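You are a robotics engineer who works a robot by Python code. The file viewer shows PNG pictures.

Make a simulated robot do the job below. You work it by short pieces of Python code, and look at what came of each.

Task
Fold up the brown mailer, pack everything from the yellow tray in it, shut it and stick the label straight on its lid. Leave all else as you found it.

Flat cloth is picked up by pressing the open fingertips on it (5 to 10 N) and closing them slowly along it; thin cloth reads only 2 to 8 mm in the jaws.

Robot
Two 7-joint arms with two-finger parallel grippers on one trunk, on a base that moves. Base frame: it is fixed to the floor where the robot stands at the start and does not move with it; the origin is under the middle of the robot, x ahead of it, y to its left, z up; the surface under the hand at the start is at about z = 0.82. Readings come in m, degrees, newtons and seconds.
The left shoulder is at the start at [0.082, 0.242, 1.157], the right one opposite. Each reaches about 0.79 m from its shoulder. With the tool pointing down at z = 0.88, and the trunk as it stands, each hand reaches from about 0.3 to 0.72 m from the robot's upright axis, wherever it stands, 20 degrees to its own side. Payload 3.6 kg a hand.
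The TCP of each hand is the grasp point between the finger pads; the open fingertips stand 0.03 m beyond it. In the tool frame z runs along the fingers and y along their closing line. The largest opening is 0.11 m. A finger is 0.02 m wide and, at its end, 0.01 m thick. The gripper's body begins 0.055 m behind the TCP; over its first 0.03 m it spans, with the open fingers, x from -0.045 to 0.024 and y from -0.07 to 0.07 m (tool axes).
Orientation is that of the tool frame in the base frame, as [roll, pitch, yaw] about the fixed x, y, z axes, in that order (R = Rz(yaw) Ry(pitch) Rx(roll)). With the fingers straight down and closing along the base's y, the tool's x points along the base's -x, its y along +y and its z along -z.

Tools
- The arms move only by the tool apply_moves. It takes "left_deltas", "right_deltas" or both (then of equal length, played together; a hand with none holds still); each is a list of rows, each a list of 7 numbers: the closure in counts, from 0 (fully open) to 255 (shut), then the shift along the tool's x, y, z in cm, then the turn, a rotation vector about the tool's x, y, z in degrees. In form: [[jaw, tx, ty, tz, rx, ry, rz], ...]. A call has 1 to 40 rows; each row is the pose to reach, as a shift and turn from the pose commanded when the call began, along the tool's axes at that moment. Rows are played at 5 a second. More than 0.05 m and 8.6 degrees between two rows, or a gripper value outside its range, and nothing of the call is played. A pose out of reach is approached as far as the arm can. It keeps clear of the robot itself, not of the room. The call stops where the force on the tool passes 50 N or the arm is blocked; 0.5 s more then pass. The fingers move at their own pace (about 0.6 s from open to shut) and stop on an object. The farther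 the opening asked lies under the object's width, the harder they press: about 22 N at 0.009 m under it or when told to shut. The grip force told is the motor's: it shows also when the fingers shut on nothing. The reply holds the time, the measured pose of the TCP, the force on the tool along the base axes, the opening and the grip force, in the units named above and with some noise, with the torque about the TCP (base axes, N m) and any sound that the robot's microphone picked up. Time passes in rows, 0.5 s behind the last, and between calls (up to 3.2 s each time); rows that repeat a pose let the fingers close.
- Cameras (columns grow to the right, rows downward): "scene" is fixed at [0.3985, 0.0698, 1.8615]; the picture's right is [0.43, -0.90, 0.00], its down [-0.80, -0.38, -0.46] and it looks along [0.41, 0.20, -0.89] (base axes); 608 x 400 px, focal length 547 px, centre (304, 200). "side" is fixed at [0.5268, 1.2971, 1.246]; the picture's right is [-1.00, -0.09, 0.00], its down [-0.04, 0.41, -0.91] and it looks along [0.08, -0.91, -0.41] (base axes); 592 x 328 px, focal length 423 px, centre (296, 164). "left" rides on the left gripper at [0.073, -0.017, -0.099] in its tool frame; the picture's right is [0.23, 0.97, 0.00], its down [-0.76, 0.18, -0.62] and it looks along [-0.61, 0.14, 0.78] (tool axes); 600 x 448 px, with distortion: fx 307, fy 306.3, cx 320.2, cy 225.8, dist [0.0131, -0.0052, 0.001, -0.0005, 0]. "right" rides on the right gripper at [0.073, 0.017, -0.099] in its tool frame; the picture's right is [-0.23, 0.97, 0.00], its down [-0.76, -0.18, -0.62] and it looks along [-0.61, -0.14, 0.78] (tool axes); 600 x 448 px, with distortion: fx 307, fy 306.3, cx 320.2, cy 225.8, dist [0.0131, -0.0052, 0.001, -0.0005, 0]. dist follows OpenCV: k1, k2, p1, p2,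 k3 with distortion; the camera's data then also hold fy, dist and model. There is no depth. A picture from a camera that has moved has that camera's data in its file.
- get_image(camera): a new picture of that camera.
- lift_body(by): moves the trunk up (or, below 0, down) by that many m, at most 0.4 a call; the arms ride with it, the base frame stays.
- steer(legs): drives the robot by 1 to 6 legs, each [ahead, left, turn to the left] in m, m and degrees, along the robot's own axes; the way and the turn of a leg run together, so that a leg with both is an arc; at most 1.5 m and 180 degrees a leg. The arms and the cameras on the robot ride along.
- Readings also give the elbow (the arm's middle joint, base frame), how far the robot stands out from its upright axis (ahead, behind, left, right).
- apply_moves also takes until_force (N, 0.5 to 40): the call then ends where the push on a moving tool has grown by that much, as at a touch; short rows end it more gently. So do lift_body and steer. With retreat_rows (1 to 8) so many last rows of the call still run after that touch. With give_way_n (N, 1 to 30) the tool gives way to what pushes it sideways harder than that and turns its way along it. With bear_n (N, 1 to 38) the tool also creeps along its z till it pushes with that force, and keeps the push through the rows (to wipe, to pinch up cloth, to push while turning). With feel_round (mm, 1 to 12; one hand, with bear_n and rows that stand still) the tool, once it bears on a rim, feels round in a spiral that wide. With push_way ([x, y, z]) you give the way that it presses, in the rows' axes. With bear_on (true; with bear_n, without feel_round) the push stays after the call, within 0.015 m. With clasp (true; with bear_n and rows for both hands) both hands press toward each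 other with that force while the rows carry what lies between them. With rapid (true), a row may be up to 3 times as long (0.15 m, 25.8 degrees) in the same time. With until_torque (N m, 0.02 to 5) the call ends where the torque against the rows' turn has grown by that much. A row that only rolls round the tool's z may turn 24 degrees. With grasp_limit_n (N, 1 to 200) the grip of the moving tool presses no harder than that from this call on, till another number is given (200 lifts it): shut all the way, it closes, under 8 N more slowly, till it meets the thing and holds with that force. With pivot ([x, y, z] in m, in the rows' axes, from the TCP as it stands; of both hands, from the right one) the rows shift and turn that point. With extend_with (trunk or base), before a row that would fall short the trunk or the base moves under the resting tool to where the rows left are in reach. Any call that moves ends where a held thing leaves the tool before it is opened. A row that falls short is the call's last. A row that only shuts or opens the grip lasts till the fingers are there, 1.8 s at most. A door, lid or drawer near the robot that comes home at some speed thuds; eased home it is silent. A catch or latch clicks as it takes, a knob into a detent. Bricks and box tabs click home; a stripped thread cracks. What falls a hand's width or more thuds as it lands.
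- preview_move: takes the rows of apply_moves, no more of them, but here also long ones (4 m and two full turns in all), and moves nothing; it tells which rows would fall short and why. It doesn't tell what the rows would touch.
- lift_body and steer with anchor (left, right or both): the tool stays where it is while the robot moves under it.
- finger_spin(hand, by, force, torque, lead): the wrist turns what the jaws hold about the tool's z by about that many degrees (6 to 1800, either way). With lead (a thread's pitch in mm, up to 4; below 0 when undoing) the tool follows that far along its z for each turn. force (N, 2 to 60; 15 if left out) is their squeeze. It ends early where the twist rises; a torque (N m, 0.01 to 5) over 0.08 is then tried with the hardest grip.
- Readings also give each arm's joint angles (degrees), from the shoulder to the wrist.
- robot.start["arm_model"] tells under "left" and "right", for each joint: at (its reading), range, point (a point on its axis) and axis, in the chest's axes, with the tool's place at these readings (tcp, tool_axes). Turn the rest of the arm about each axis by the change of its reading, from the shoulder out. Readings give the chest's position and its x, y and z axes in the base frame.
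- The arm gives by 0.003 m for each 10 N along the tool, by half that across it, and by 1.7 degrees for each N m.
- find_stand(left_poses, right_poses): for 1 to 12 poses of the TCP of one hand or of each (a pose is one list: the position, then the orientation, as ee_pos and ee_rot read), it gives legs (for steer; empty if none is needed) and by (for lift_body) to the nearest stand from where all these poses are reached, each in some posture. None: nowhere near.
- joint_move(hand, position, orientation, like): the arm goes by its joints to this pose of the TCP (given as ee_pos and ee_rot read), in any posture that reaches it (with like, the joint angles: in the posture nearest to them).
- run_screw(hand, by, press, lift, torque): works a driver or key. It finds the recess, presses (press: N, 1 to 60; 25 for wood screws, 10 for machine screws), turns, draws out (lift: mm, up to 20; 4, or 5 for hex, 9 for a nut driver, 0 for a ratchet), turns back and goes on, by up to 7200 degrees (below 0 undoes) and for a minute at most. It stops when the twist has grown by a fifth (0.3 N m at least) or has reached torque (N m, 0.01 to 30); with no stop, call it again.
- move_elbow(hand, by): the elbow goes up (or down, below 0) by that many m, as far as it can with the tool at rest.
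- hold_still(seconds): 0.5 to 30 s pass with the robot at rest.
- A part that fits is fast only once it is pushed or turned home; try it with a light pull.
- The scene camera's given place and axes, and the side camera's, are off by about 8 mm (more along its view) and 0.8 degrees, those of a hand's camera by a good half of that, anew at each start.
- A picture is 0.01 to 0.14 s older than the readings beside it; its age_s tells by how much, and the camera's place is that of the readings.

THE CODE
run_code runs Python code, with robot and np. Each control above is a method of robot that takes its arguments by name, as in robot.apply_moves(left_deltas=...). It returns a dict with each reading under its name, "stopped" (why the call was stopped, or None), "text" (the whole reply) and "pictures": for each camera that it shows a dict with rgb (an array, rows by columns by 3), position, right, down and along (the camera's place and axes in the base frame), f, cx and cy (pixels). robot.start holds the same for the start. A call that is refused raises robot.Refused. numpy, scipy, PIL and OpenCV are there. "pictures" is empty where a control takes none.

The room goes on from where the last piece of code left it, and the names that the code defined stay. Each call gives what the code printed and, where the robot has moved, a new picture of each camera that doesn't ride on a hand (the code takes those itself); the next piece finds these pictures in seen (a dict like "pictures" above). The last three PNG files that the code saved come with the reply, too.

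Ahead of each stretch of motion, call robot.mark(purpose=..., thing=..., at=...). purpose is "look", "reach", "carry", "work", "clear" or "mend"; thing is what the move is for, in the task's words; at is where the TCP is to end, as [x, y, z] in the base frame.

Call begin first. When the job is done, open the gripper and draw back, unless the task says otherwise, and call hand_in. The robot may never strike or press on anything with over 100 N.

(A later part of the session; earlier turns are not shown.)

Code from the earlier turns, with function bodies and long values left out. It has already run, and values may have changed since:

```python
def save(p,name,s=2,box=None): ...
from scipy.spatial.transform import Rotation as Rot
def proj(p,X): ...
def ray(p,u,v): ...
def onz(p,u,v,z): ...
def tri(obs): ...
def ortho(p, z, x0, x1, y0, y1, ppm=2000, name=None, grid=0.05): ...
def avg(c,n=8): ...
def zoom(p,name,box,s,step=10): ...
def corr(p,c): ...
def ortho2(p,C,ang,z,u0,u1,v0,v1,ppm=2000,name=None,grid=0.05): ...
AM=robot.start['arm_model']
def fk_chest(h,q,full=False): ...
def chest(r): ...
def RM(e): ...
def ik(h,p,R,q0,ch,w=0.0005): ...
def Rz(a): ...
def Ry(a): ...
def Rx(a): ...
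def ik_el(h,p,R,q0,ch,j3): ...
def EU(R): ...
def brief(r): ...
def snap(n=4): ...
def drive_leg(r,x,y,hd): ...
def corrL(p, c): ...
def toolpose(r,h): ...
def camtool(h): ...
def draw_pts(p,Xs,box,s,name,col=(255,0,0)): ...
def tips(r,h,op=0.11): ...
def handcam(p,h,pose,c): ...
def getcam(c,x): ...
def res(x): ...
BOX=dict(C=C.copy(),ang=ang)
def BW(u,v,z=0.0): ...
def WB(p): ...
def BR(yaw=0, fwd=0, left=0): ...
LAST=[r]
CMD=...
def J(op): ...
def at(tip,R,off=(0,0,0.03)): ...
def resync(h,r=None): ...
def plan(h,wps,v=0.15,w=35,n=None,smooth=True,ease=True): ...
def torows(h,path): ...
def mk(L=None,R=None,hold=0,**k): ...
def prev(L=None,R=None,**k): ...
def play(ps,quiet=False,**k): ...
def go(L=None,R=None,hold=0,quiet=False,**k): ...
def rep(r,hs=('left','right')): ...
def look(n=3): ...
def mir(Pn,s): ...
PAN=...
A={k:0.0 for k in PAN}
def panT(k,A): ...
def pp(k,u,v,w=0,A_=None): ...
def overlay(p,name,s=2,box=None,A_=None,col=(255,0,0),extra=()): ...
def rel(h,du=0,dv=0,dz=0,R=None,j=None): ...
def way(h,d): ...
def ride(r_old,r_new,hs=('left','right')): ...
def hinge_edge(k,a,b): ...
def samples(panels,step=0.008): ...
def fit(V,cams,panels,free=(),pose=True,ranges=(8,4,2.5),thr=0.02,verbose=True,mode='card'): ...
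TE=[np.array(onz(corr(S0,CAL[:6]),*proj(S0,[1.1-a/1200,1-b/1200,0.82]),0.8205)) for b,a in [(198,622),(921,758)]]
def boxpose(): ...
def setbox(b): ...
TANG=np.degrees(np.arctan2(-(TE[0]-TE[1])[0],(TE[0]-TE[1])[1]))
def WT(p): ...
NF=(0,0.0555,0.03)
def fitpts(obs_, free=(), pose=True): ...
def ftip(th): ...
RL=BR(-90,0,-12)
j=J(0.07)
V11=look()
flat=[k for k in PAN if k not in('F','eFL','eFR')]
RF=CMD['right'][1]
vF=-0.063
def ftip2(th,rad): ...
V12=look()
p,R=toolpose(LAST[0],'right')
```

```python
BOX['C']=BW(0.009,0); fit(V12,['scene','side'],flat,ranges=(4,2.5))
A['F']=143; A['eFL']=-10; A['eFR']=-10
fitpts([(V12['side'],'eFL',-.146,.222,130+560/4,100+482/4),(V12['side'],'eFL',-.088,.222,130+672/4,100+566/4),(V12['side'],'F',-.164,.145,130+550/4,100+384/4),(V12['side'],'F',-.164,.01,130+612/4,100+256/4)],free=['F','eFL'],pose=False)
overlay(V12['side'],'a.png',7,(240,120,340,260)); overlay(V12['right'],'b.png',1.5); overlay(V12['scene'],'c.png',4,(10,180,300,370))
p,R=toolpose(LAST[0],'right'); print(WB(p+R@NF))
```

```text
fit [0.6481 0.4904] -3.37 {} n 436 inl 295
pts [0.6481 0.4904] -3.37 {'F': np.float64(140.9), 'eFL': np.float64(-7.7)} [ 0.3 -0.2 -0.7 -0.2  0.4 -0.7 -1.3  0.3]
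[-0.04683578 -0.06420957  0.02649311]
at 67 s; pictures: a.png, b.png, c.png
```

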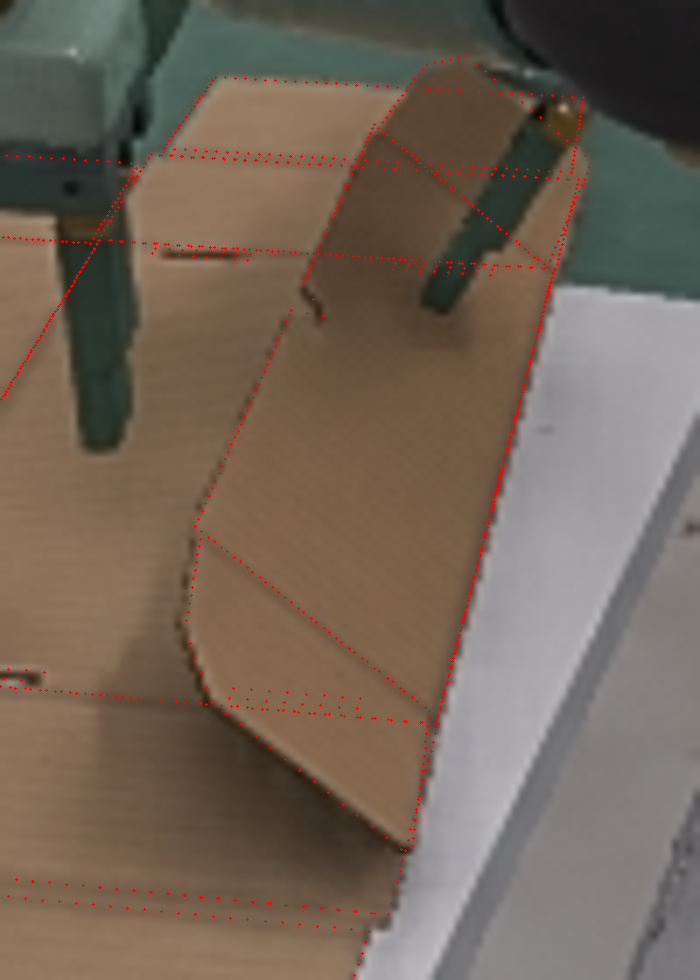

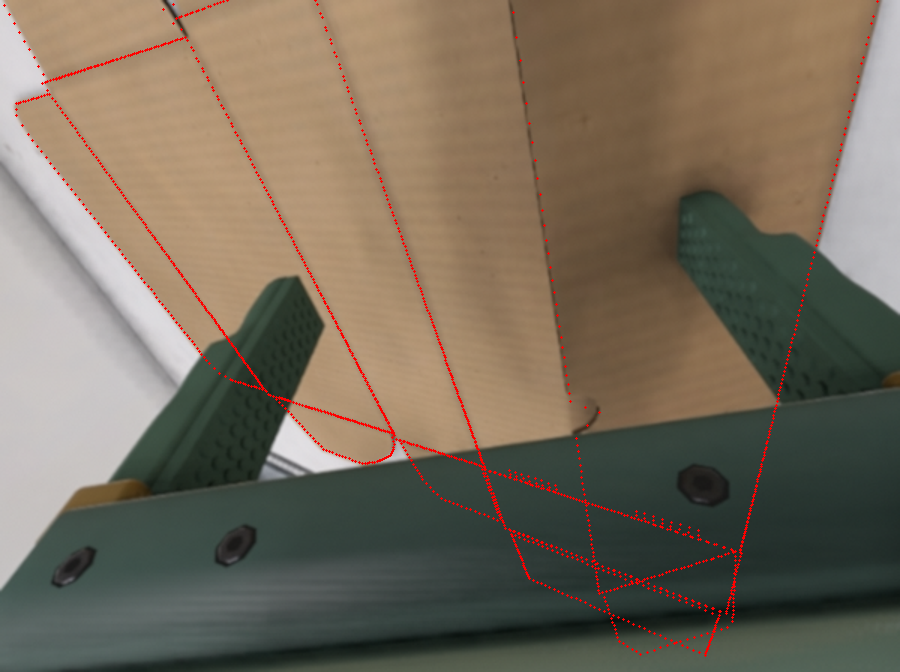

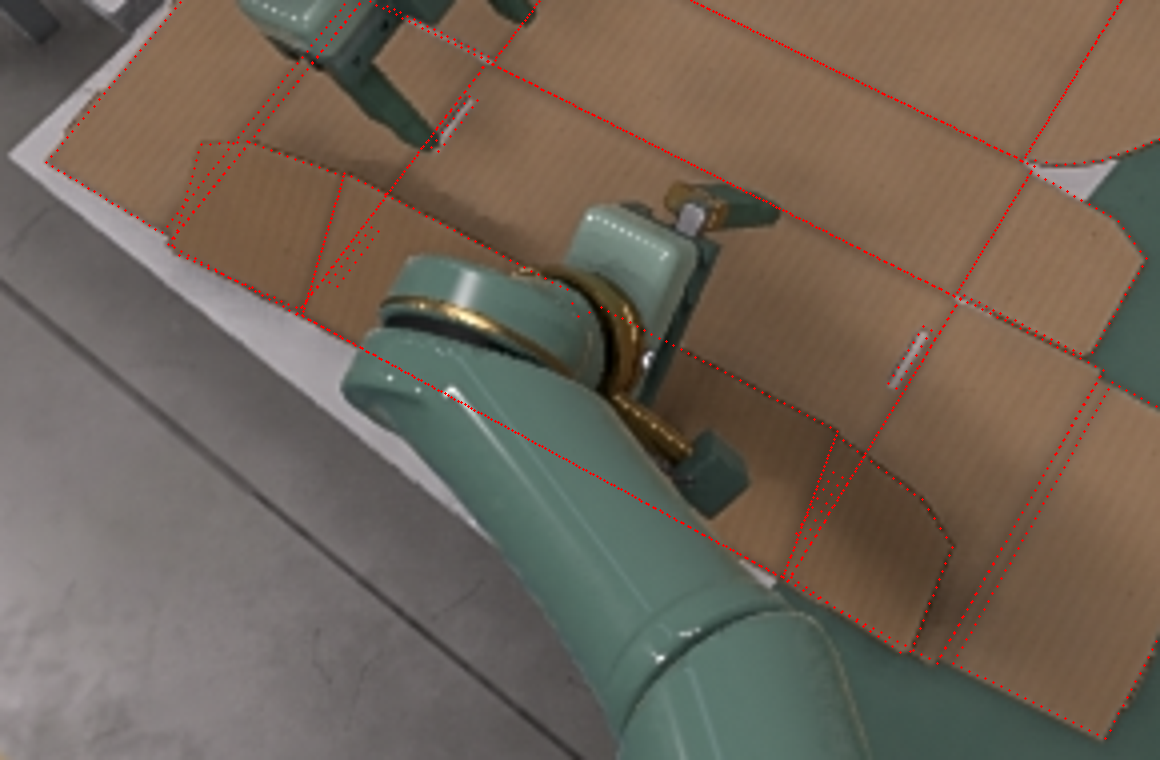

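```python
r=go(R=[rel('right',dz=0.0028,du=-0.001)],n=1,hold=2)
for i in range(3):
    r=robot.hold_still(seconds=7); LAST[0]=r
    print(r['time'],[ (k,np.round(Rz(-BOX['ang'])@r[k],2)) for k in r if 'mean' in k and 'right' in k])
vF=-0.064
robot.mark(purpose='work',thing='brown mailer: let the front wall rise',at=ftip2(60,0.05)[0].tolist())
r=go(R=[ftip2(t,0.046) for t in [128,114,100,86]]+[ftip2(62,0.05)],v=0.06,hold=1)
V13=look(); A['F']=78; A['eFL']=A['eFR']=0
fit(V13,['scene','side'],flat,ranges=(6,4,2.5))
fit(V13,['scene','side','right'],['F','eFL','eFR'],free=['F'],pose=False,mode='any',ranges=(5,3,2))
overlay(V13['side'],'a.png',4,(130,100,400,300)); overlay(V13['right'],'b.png',1.5)
```

```text
t 68.9 stopped: None
  left tip(uvz) [0.0539 0.1147 0.0615] err mm [ 0.4 -0.3 -0.1] deg 0.0 F [-0.4  0.8 -0.6] T [ 0.04  0.01 -0.01] op 0.07 g 0.1 q [ 94.  24. -88.  66. 121. -93. -15.]
  right tip(uvz) [ 0.0012 -0.0638  0.053 ] err mm [-1.2 -0.2  3.2] deg 0.5 F [-3.  -1.7 12.8] T [-0.01  0.65  0.01] op 0.1095 g 0.0 q [ 103.   21. -109.   98.   81.  -76.   13.]
  > left_mean force: [-0.15, 0.01, -0.43]
  > right_mean force: [-3.32, 0.22, 14.14]
  > right joints allow a turn about the tool's z of: [160.0, -190.0]
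75.9 [('right_mean force', array([-3.43, -0.27, 13.83]))]
82.9 [('right_mean force', array([-3.15, -0.09, 13.32]))]
89.9 [('right_mean force', array([-3.02, -0.16, 13.19]))]
t 92.4 stopped: None
  left tip(uvz) [0.0545 0.1124 0.0613] err mm [ 1.  -2.6 -0.3] deg 0.0 F [ 0.3 -0.3  0.9] T [-0.03 -0.01 -0.02] op 0.07 g 0.0 q [ 93.  23. -88.  65. 121. -93. -16.]
  right tip(uvz) [-0.058  -0.0642  0.0682] err mm [ 0.   0.1 -3. ] deg 0.3 F [ 0.  -0.4  0.3] T [0.01 0.   0.01] op 0.1098 g 0.1 q [ 107.   25. -112.  114.   80.  -82.   27.]
  > right joints allow a turn about the tool's z of: [150.0, -200.0]
fit [0.6507 0.4892] -3.11 {} n 407 inl 283
fit [0.6507 0.4892] -3.11 {'F': np.float64(77.6)} n 71 inl 40
at 92 s; pictures: scene, side, a.png, b.png
```

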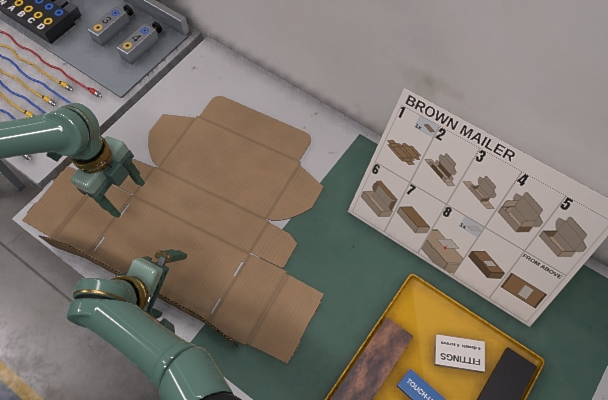

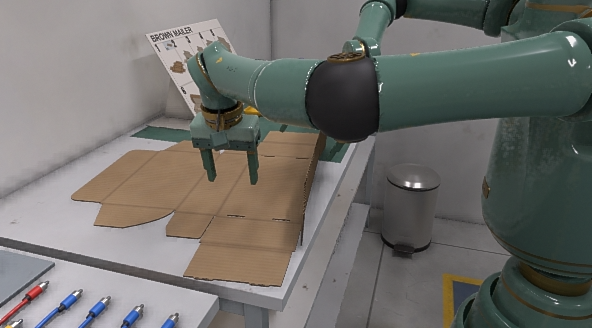

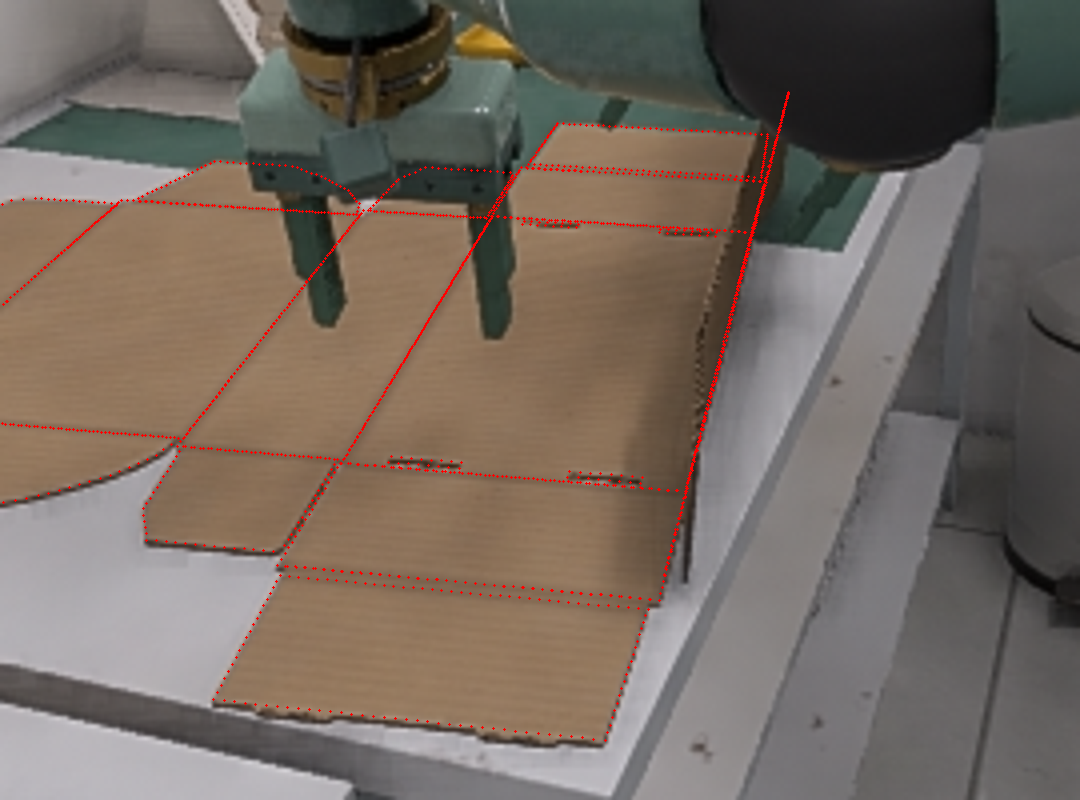

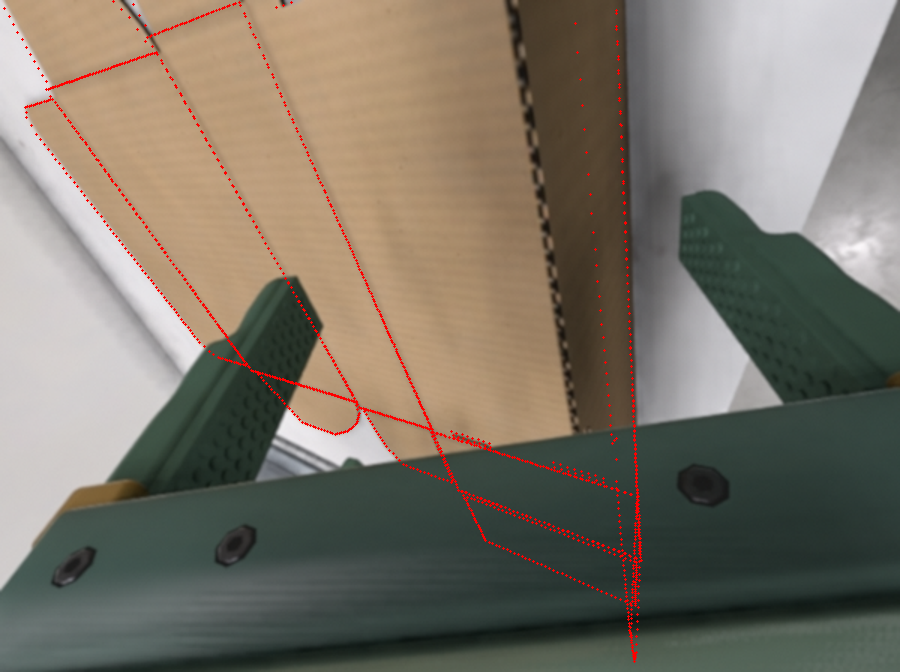

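```python
fitpts([(V13['right'],'F',-.164,-.075,533/1.5,160/1.5),(V13['side'],'eFL',-.088,.222,130+686/4,100+580/4),(V13['side'],'F',-.164,.145,130+699/4,100+348/4)],free=['F','eFL'],pose=False)
for th in [88,90,92]:
    print(th,[np.round(1.5*proj(V13['right'],BW(*pp('F',-.164,v,-0.0013,{**A,'F':th})))) for v in [-.11,-.09,-.06,-.02]])
A['eFR']=A['eFL']
overlay(V13['side'],'a.png',7,(250,110,350,260)); overlay(V13['scene'],'c.png',4,(10,180,300,370))
print(WT(BW(0,0)),LAST[0]['chest position'],LAST[0]['robot x, y, heading'])
```

```text
pts [0.6507 0.4892] -3.11 {'F': np.float64(88.8), 'eFL': np.float64(-7.7)} [-2.9 66.4  0.  -0.9 -1.9 -4.5]
88 [array([510., 100.]), array([527., 200.]), array([547., 311.]), array([566., 416.])]
90 [array([497., 102.]), array([516., 200.]), array([537., 310.]), array([557., 414.])]
92 [array([484., 103.]), array([504., 200.]), array([527., 309.]), array([548., 411.])]
[ 0.13228214 -0.32675948  0.0026    ] [0.1431, 0.573, 1.1595] [0.0792, 0.5854, -9.8]
at 92 s; pictures: a.png, c.png
```

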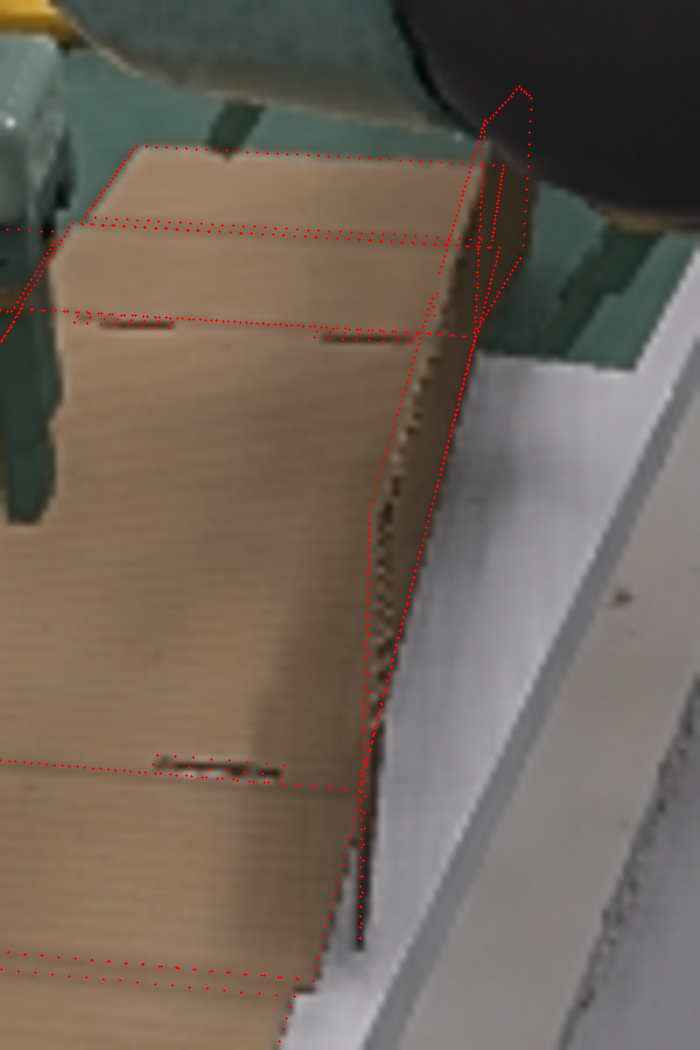

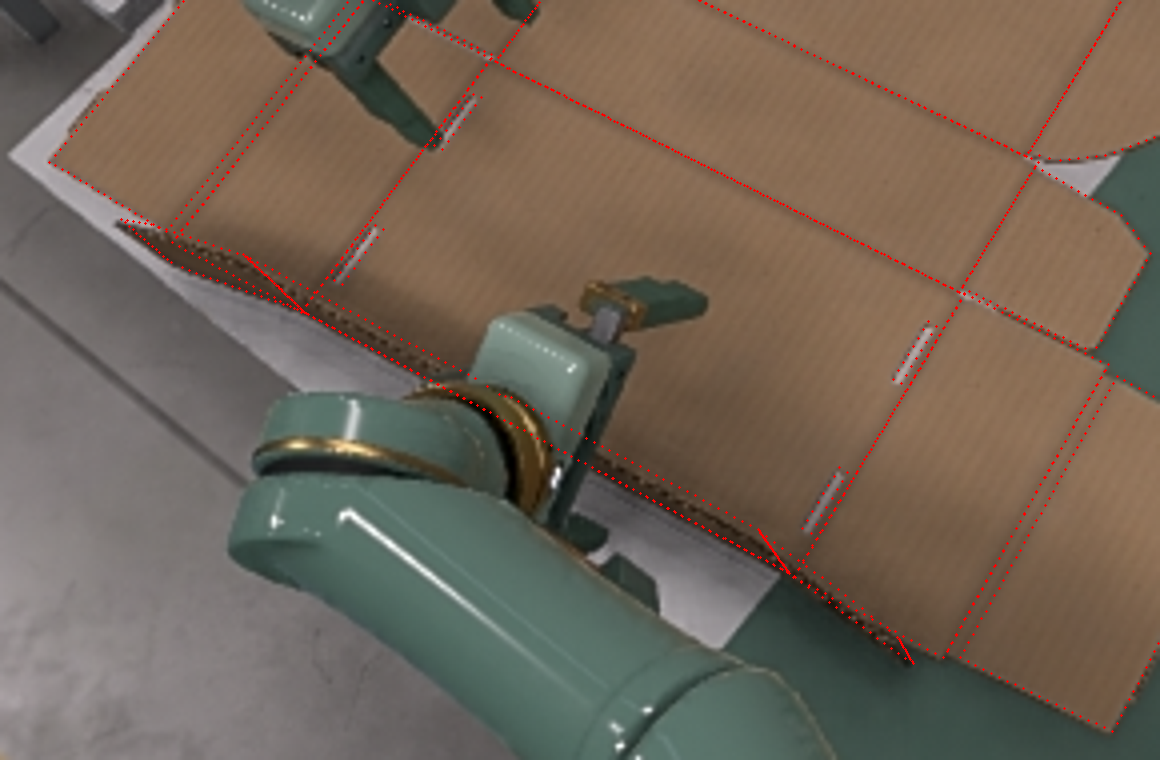

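```python
A['F']=86
def SR(h,incl,back,roll=0):
    # tool pointing inward (toward the box's middle), camera up; pitched down by incl, hand swung to the rear by back
    s=1 if h=='left' else -1
    R0=np.array([[0,0,1.],[-s,0,0],[0,-s,0]]).T
    return Rz(BOX['ang'])@Rz(-s*back)@Rx(s*incl)@R0@Rz(roll)
def chest_at(uT,vT=-0.346,r=None):
    cp_,cR_=chest(r or LAST[0]); w=WT(cp_); return cp_+Rz(TANG)@np.array([uT+0.064-w[0],vT-w[1],0]),cR_
def ikpath(h,poses,ch,q=None,show=True):
    q=np.array(LAST[0][h+'_joint angles']) if q is None else q; out=[]
    for x in poses:
        q,e=ik(h,x[0],x[1],q,ch); out.append(q)
        if show: print(np.round(q),round(e,2),'el',np.round(WB(ch[0]+ch[1]@fk_chest(h,q,True)[2][3]),2))
    return out
bnow=boxpose()
btgt=(np.r_[TE[0][:2],0]+Rz(TANG)@np.array([0.040,-0.34,0]),TANG); setbox(btgt)
ch=chest_at(-0.38)
def wallpt(th,r_,n_=0,v=0.133):
    t=np.radians(th); return BW(0.082+r_*np.cos(t)+n_*np.sin(t),v,r_*np.sin(t)-n_*np.cos(t))
poses=[]
R0=BR(-90,0,-12); R1_=SR('left',30,0)
for yaw,ln in [(-90,12),(-60,20),(-30,28),(0,35),(30,43),(60,52),(90,60)]:
    R=BR(yaw,0,-ln); poses.append((at(BW(0.12,0.2,0.16),R),R))
print(np.round(R-R1_,3))
for th,inc,bk in [(15,30,0),(50,12,15),(90,12,35),(115,22,33),(140,32,25)]:
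    R=SR('left',inc,bk); poses.append((at(wallpt(th,0.11,0.012),R),R))
_=ikpath('left',poses,ch)
setbox(bnow)
```

```text
[[-0.  0.  0.]
 [-0.  0.  0.]
 [-0. -0. -0.]]
[ 104.   42.  -88.   90.  134. -104.  -12.] 0.0 el [-0.1   0.43  0.35]
[104.  46. -91.  89. 137. -95.  10.] 0.0 el [-0.11  0.45  0.35]
[105.  49. -94.  89. 141. -87.  30.] 0.0 el [-0.12  0.46  0.35]
[106.  51. -98.  88. 147. -81.  51.] 0.0 el [-0.13  0.47  0.35]
[ 106.   53. -101.   86.  156.  -76.   71.] 0.0 el [-0.14  0.47  0.35]
[100.  54. -97.  84. 163. -76.  93.] 0.0 el [-0.15  0.48  0.33]
[ 85.  55. -78.  81. 163. -81. 124.] 0.0 el [-0.15  0.48  0.29]
[ 75.  27. -78.  42. 162. -84. 106.] 0.0 el [-0.08  0.36  0.22]
[  75.   12.  -38.   11.  163. -134.  119.] 0.52 el [-0.06  0.29  0.23]
[  61.   15.  -22.   50.  163. -150.  149.] 3.35 el [-0.1   0.32  0.16]
[  56.   27.  -34.   72.  163. -136.  146.] 0.76 el [-0.13  0.37  0.15]
[  43.   32.  -26.   93.  147. -127.  151.] 0.0 el [-0.18  0.4   0.12]
at 92 s; pictures: none, as the robot has not moved
```

```python
def ik_all(h,p,R,ch,j3s=(-60,-80,-100,-120)):
    rg=np.array(AM[h]['range']); out=[]
    for j3 in j3s:
        seen_=[]
        for w in [(-110,80,-125),(110,-80,0),(-20,80,60),(170,-80,120),(20,-80,-100),(60,80,0)]:
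            q,e=ik_el(h,p,R,np.array([90,25,j3,70,*w],float),ch,j3)
            if e<0.05 and q[3]>0 and not any(np.abs(q-s_).max()<3 for s_ in seen_):
                seen_.append(q); ok=np.all((q>rg[:,0])&(q<rg[:,1])); out.append(q)
                print('   ',np.round(q),'OK' if ok else '-','el',np.round(WB(ch[0]+ch[1]@fk_chest(h,q,True)[2][3]),2))
    return out
setbox(btgt); ch=chest_at(-0.37)
for th,inc in [(15,10),(60,3),(100,3),(140,8)]:
    R=SR('left',inc,0,th-90); print(th); ik_all('left',at(wallpt(th,0.118,0,0.127),R),R,ch,(-50,-80,-110))
setbox(bnow)
```

```text
15
    [ 70.  13. -50.  13. -85. 111. -74.] OK el [-0.06  0.3   0.19]
    [  70.   13.  -50.   12.  168. -112.  178.] - el [-0.06  0.29  0.19]
    [ 73.  13. -80.  10. -56. 111. -77.] OK el [-0.06  0.29  0.2 ]
    [ 73.  15. -80.  13. -54. 109. -75.] OK el [-0.06  0.3   0.2 ]
    [  73.   14.  -80.   12. -164. -109.  174.] - el [-0.06  0.29  0.2 ]
    [  75.   13. -110.   10.  -26.  111.  -79.] OK el [-0.06  0.29  0.19]
    [  76.   14. -110.   13.  -25.  108.  -79.] OK el [-0.06  0.3   0.2 ]
    [  76.   14. -110.   12. -135. -109.  171.] OK el [-0.06  0.29  0.2 ]
60
    [ 55.  36. -50.  66. -62.  86. -90.] OK el [-0.14  0.41  0.16]
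    [ 55.  36. -50.  66. 168. -86. 140.] - el [-0.14  0.41  0.16]
    [  70.   41.  -80.   66.  -34.   79. -101.] OK el [-0.12  0.43  0.21]
    [  70.   41.  -80.   66. -169.  -79.  124.] - el [-0.12  0.43  0.21]
    [  86.   40. -110.   66.  -10.   79. -115.] OK el [-0.1   0.42  0.26]
    [  86.   40. -110.   66. -145.  -79.  110.] OK el [-0.1   0.42  0.26]
100
    [  46.   50.  -50.   92.  -52.   71. -124.] OK el [-0.2   0.47  0.17]
    [ 46.  50. -50.  92. 167. -71.  96.] - el [-0.2   0.46  0.17]
    [  66.   56.  -80.   92.  -29.   65. -137.] OK el [-0.17  0.48  0.23]
    [  66.   56.  -80.   92. -174.  -65.   78.] - el [-0.17  0.48  0.23]
    [  87.   55. -110.   92.   -8.   64. -153.] OK el [-0.15  0.48  0.28]
    [  87.   55. -110.   92. -153.  -64.   62.] OK el [-0.15  0.48  0.28]
140
    [  35.   58.  -50.  105.  -52.   62. -164.] OK el [-0.25  0.49  0.17]
    [ 35.  58. -50. 105. 161. -62.  49.] OK el [-0.25  0.49  0.17]
    [  58.   63.  -80.  105.  -31.   55. -177.] - el [-0.22  0.51  0.23]
    [ 58.  63. -80. 105. 178. -55.  32.] - el [-0.22  0.51  0.23]
    [  81.   62. -110.  105.  -12.   53.  168.] OK el [-0.19  0.5   0.27]
    [  81.   62. -110.  105. -164.  -53.   16.] OK el [-0.19  0.5   0.27]
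at 92 s; pictures: none, as the robot has not moved
```

```python
resync('left'); resync('right')
RP=BR(90,4,0)
tipP=pp('F',-0.082-0.030,-0.066,-0.0013)
Rw=[(at(BW(tipP[0]-0.004,tipP[1],tipP[2]+0.004),RP),RP,J(0.04)),(at(BW(*tipP),RP),RP,J(0.02))]
RL=BR(-90,0,-20); Lw=[(at(BW(-0.03,0.26,0.2),RL),RL,J(0.06))]
robot.mark(purpose='reach',thing='brown mailer: front wall',at=Rw[-1][0].tolist())
r=go(Lw,Rw,v=0.15)
r=go(R=[rel('right',j=255)],n=1,hold=1)
rp=WB(CMD['right'][0]); rR=Rz(-BOX['ang'])@CMD['right'][1]
setbox(btgt); Rw=[(BW(*rp)+[0,0,0.001],Rz(BOX['ang'])@rR,255)]
robot.mark(purpose='carry',thing='brown mailer: draw it to the table edge',at=Rw[-1][0].tolist())
r=go(R=Rw,v=0.08)
V14=look(); fit(V14,['scene','side'],flat,ranges=(8,4,2.5)); print(WT(BW(0,0)))
overlay(V14['scene'],'a.png',3,(0,80,340,400))
```

```text
t 94.7 stopped: None
  left tip(uvz) [-0.0306  0.2631  0.1993] err mm [-0.6  3.  -0.7] deg 0.2 F [-1.   0.4  0.5] T [-0.03  0.04  0.02] op 0.0641 g 0.0 q [ 104.   58.  -82.   97.  140. -105.  -10.]
  right tip(uvz) [-0.0857 -0.0667  0.0302] err mm [-0.5 -0.8  0.3] deg 0.4 F [0.4 0.7 0.6] T [-0.01  0.01 -0.02] op 0.0203 g 0.1 q [ 103.   22. -110.   97.  111.  -83.    3.]
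  > left joints allow a turn about the tool's z of: [200.0, -210.0]
  > right joints allow a turn about the tool's z of: [190.0, -180.0]
t 95.4 stopped: None
  left tip(uvz) [-0.0295  0.2615  0.1999] err mm [ 0.6  1.4 -0.1] deg 0.2 F [0.4 0.5 0.3] T [-0.02  0.01  0.  ] op 0.0604 g 0.1 q [ 104.   58.  -82.   97.  140. -105.  -10.]
  right tip(uvz) [-0.0843 -0.0684  0.0297] err mm [ 0.9 -2.4 -0.2] deg 0.4 F [-0.8 -0.  -0.9] T [ 0.   -0.05 -0.07] op 0.0028 g 21.9 q [ 103.   22. -110.   97.  111.  -83.    3.]
  > left_mean force: [-0.05, -0.44, 0.03]
  > right_mean force: [-0.09, -0.07, 0.04]
  > right joints allow a turn about the tool's z of: [190.0, -180.0]
t 97.7 stopped: None
  left tip(uvz) [0.0247 0.2675 0.2   ] err mm [0.2 1.4 0. ] deg 0.2 F [-0.1  0.6  0. ] T [-0.01  0.03 -0.03] op 0.0604 g 0.0 q [ 104.   58.  -82.   97.  140. -105.  -10.]
  right tip(uvz) [-0.0849 -0.067   0.0305] err mm [ 0.4 -1.  -0.4] deg 0.4 F [-0.3  0.3 -0.1] T [-0.12 -0.01  0.04] op 0.0028 g 21.9 q [ 107.   23. -114.  119.  104.  -81.   32.]
  > right joints allow a turn about the tool's z of: [160.0, -210.0]
fit [0.5572 0.4948] -10.88 {} n 406 inl 277
[ 0.03953448 -0.33996941  0.0026    ]
at 98 s; pictures: scene, side, a.png
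```

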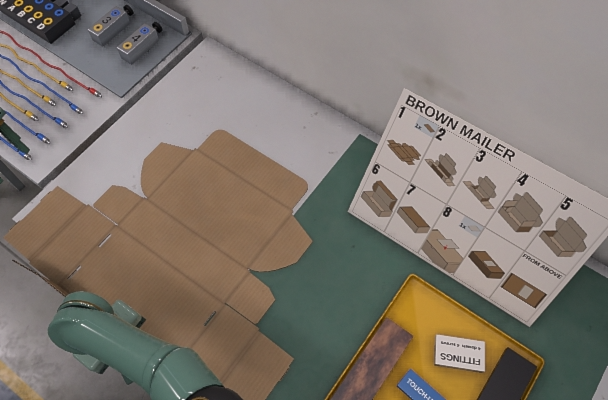

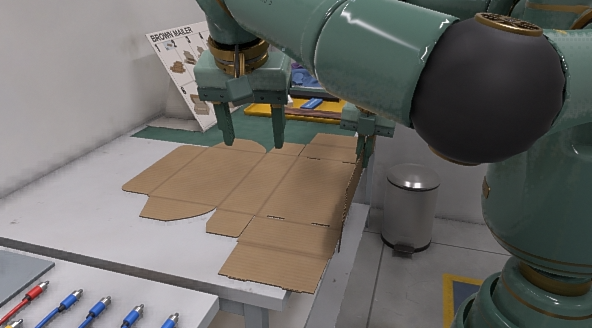

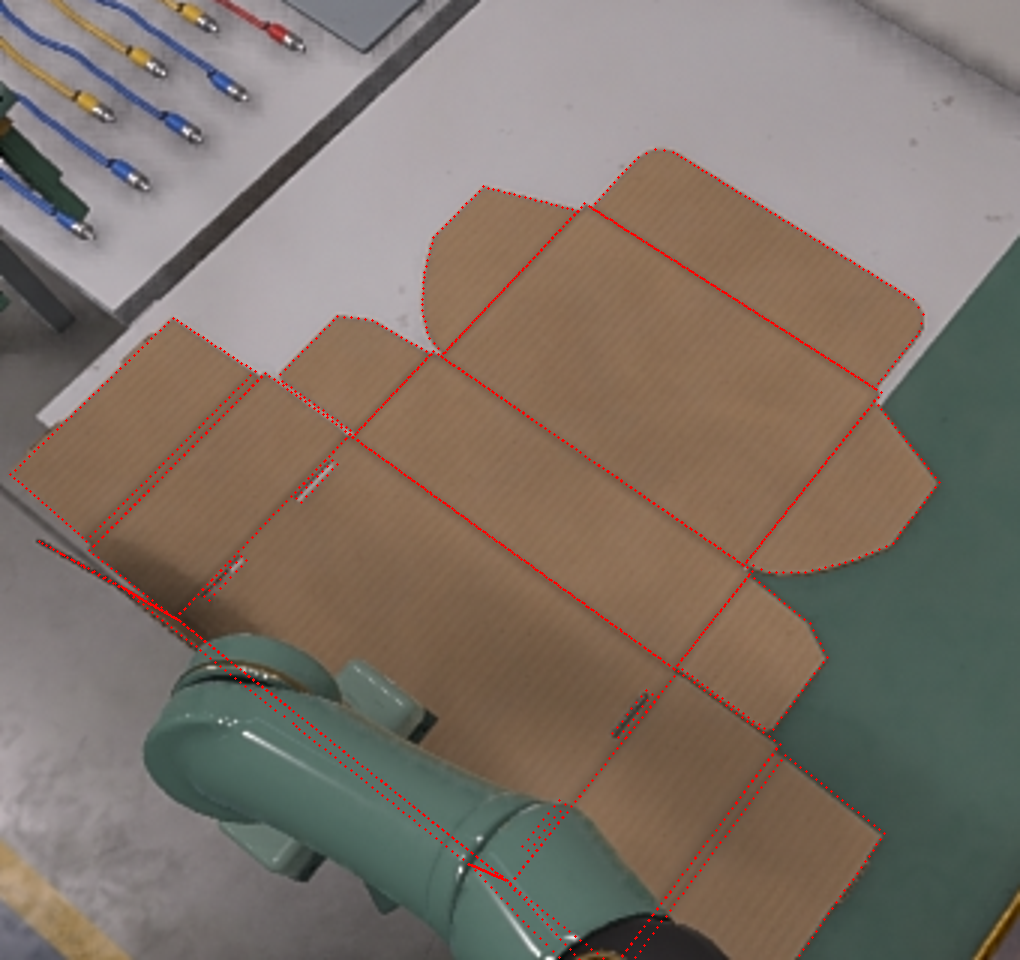

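```python
robot.mark(purpose='reach',thing='brown mailer: lid corner',at=BW(0.17,0.27,0.16).tolist())
r=robot.steer(legs=[[0.08,0,0]],anchor='right'); LAST[0]=r; resync('left'); rep(r); print(WT(r['chest position']))
R=SR('left',14,0,-75); p=at(BW(0.17,0.23,0.15),R)
q,e=ik_el('left',p,R,np.array([70,35,-80,60,-35,80,-90.]),chest(r),-80); print(np.round(q),e)
r=robot.joint_move(hand='left',position=p.tolist(),orientation=EU(R),like=q.tolist()); LAST[0]=r; CMD['left'][0]=p; CMD['left'][1]=R; rep(r)
V15=look(); fit(V15,['scene','side'],flat,ranges=(4,2.5)); print(WT(BW(0,0)))
overlay(V15['left'],'a.png',1.5)
```

```text
t 100.0 stopped: None
  left tip(uvz) [0.1064 0.2688 0.2013] err mm [0. 0. 0.] deg 0.0 F [0.4 0.4 0.3] T [ 0.03 -0.03  0.  ] op 0.0604 g 0.1 q [ 104.   58.  -82.   97.  140. -105.  -10.]
  right tip(uvz) [-0.087  -0.0675  0.0315] err mm [-1.6 -2.4  0.6] deg 0.6 F [-1.2 -0.6  1.7] T [-0.01 -0.05 -0.03] op 0.0028 g 22.1 q [ 109.   20. -117.  134.   98.  -82.   51.]
[-0.30368885 -0.34327671  0.3402    ]
[ 80.  47. -80.  58. -50.  95. -52.] 1.0339916156643083e-13
t 104.7 stopped: None
  left tip(uvz) [0.17   0.2297 0.15  ] err mm [-0.  -0.3  0. ] deg 0.1 F [-0.1 -0.  -0.2] T [ 0.   -0.01 -0.04] op 0.0604 g 0.0 q [ 80.  48. -78.  58. -51.  94. -51.]
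  right tip(uvz) [-0.0868 -0.0675  0.0315] err mm [-1.4 -2.4  0.6] deg 0.7 F [ 1.3  0.2 -0.5] T [-0.02  0.01  0.02] op 0.0028 g 22.3 q [ 109.   20. -117.  134.   99.  -82.   51.]
fit [0.5561 0.4941] -10.8 {} n 302 inl 221
[ 0.03867281 -0.34090162  0.0026    ]
at 105 s; pictures: scene, side, a.png
```

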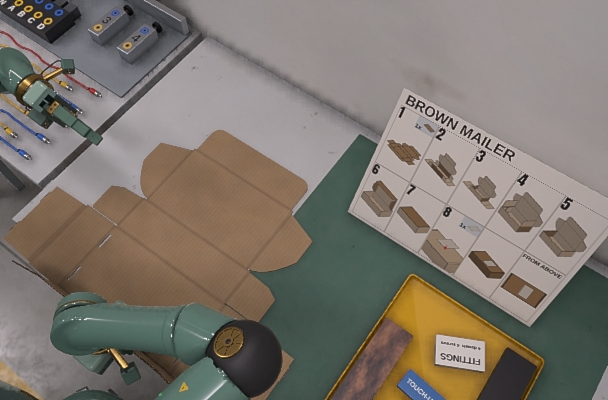

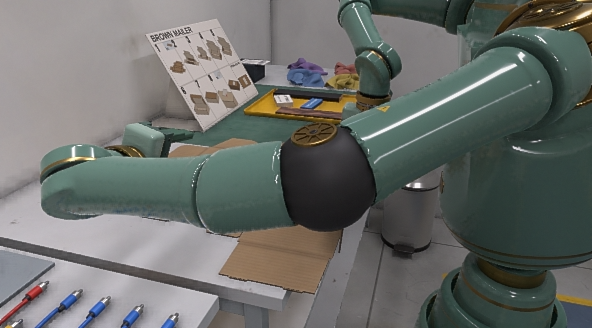

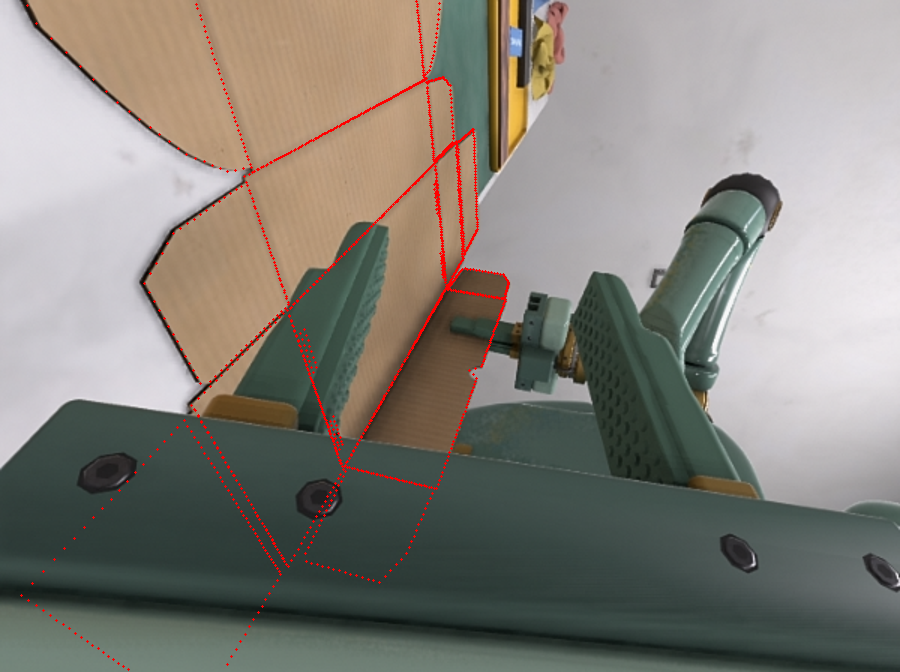

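```python
UE=[-0.039]
def panT(k,A):
    par,p,ax,_=PAN[k]
    if par is None:
        Rk=Ry(-A.get('base',0)); p=np.array([UE[0],0,-0.003]); return Rk,p-Rk@p
    R0,t0=panT(par,A); Rk=Rot.from_rotvec(np.radians(A[k])*np.array([*ax,0.])).as_matrix(); p=np.array([*p,0.])
    return R0@Rk,R0@(p-Rk@p)+t0
resync('right'); RP0=CMD['right'][0].copy(); RPR=CMD['right'][1].copy()
def tipR(t):
    d=pp('base',-0.082,0,-0.0015,{**A,'base':t})-pp('base',-0.082,0,-0.0015,{**A,'base':0})
    return (RP0+Rz(BOX['ang'])@d,RPR,255)
robot.mark(purpose='work',thing='brown mailer: tip it to raise the back wall',at=tipR(32)[0].tolist())
r=go(R=[tipR(t) for t in [8,16,24,32]],v=0.018,hold=2)
V16=look(); A['base']=32; A['F']=118; A['B']=-18; A['lid']=-8
overlay(V16['left'],'a.png',2); overlay(V16['scene'],'b.png',3,(0,80,340,400))
```

```text
t 106.8 stopped: None
  left tip(uvz) [0.171  0.2302 0.1492] err mm [-0.2 -0.5 -0.8] deg 0.2 F [-0.1 -0.7 -0.1] T [-0.01  0.03  0.  ] op 0.0604 g 0.0 q [ 80.  48. -78.  58. -51.  95. -51.]
  right tip(uvz) [-0.0805 -0.0657  0.0081] err mm [-0.2  1.  -0.4] deg 0.4 F [-2.3  0.5  5.5] T [-0.17  0.01 -0.04] op 0.0028 g 22.4 q [ 106.   20. -119.  132.   95.  -81.   50.]
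  > left_mean force: [-0.05, 0.13, 0.02]
  > right_mean force: [-1.82, 0.9, 5.5]
  > right joints allow a turn about the tool's z of: [120.0, -220.0]
at 107 s; pictures: scene, side, a.png, b.png
```

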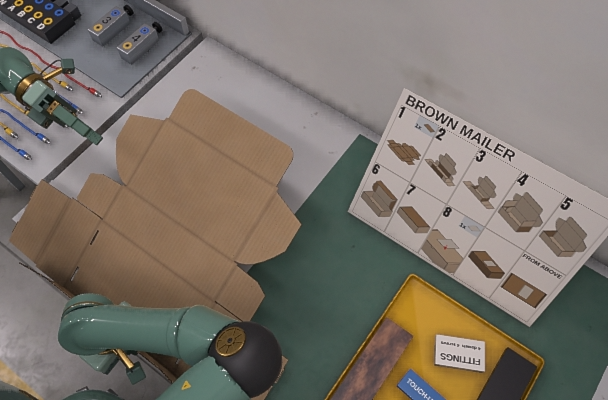

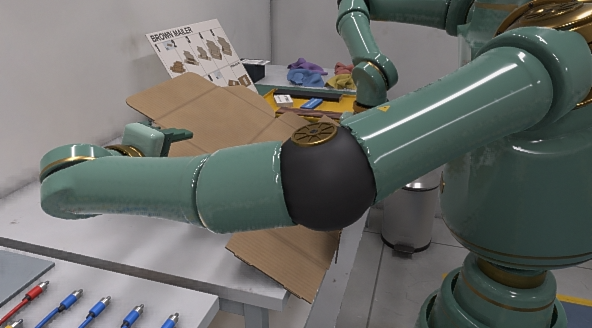

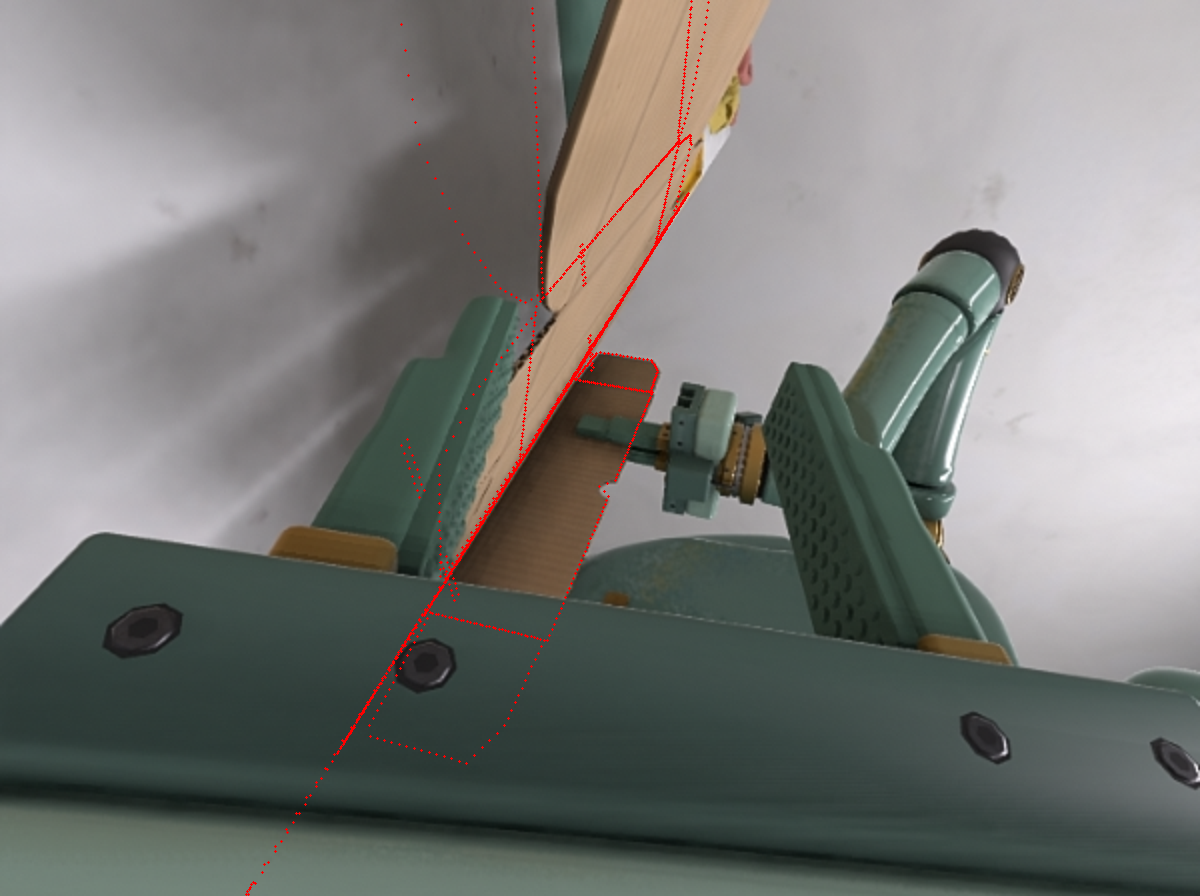

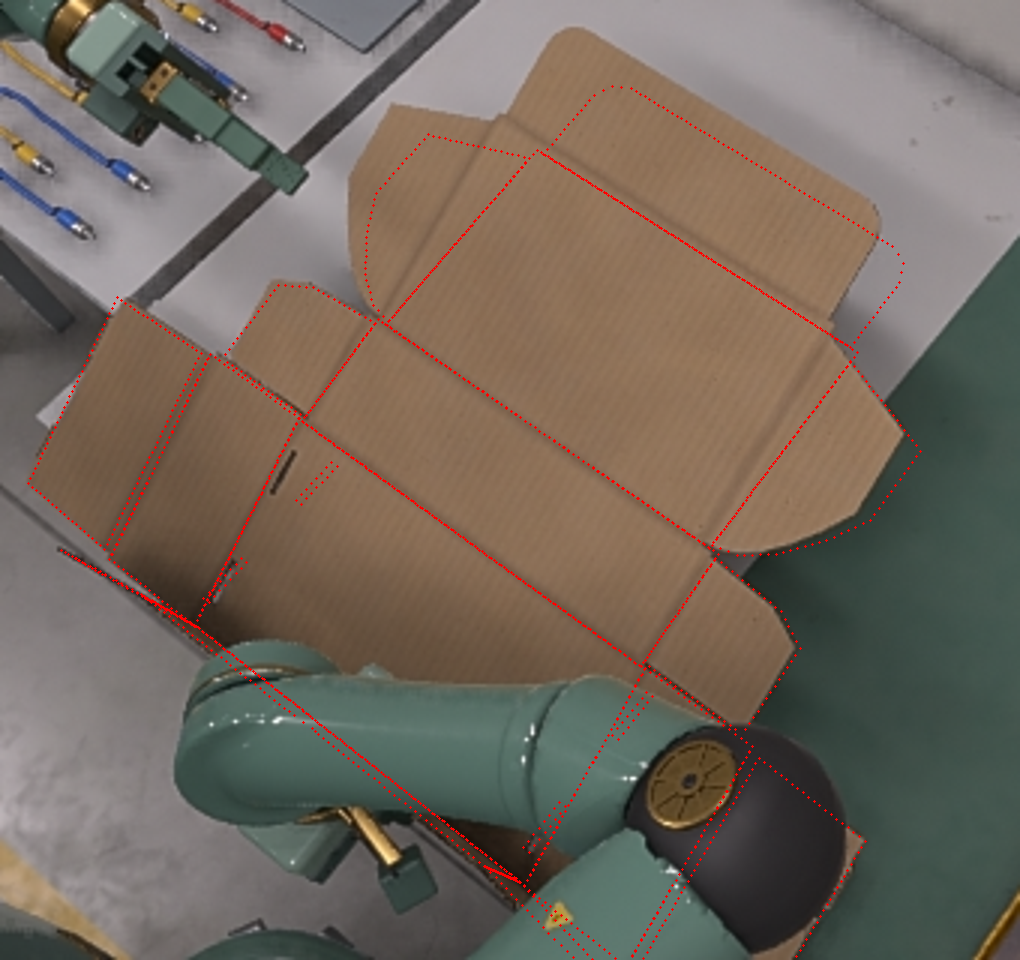

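```python
s=V16['scene']; l=V16['left']
def sc3(x,y): return (x/3,80+y/3)
fitpts([(s,'dL',.291,.211,*sc3(393,103)),(s,'dR',.291,-.211,*sc3(903,433)),(s,'lid',.165,.138,*sc3(383,321)),(s,'lid',.165,-.138,*sc3(711,547)),(s,'lid',.324,.138,*sc3(500,114)),(s,'iL',.0758,.319,*sc3(124,297)),(s,'iL',-.0758,.319,*sc3(28,484)),(l,'lid',.165,.138,553/2,313/2),(s,'base',.082,.146,*sc3(303,417))],free=['base','B','lid'])
fit(V16,['scene','side'],[k for k in flat if k!='base'],free=['base','B','lid'],ranges=(3,2))
overlay(V16['left'],'a.png',2); overlay(V16['scene'],'b.png',3,(0,80,340,400))
print(pp('lid',.165,.138),pp('lid',.2,.138),pp('base',.082,0),pp('base',-.082,0))
```

```text
pts [0.5549 0.4965] -10.76 {'base': np.float64(29.0), 'B': np.float64(-7.1), 'lid': np.float64(4.3)} [-0.2  1.   0.5  0.2 -1.4  0.1 -2.3 -0.6 -0.6  0.3 -1.5  0.5 -2.   0.   0.8 -3.1 -0.   1.1]
fit [0.5566 0.4931] -10.75 {'base': np.float64(29.5), 'B': np.float64(-2.2), 'lid': np.float64(-1.5)} n 304 inl 243
[0.13859041 0.138      0.09726305] [0.17009375 0.138      0.11251231] [0.06483457 0.         0.05919633] [-0.07790221  0.         -0.0215639 ]
at 107 s; pictures: a.png, b.png
```

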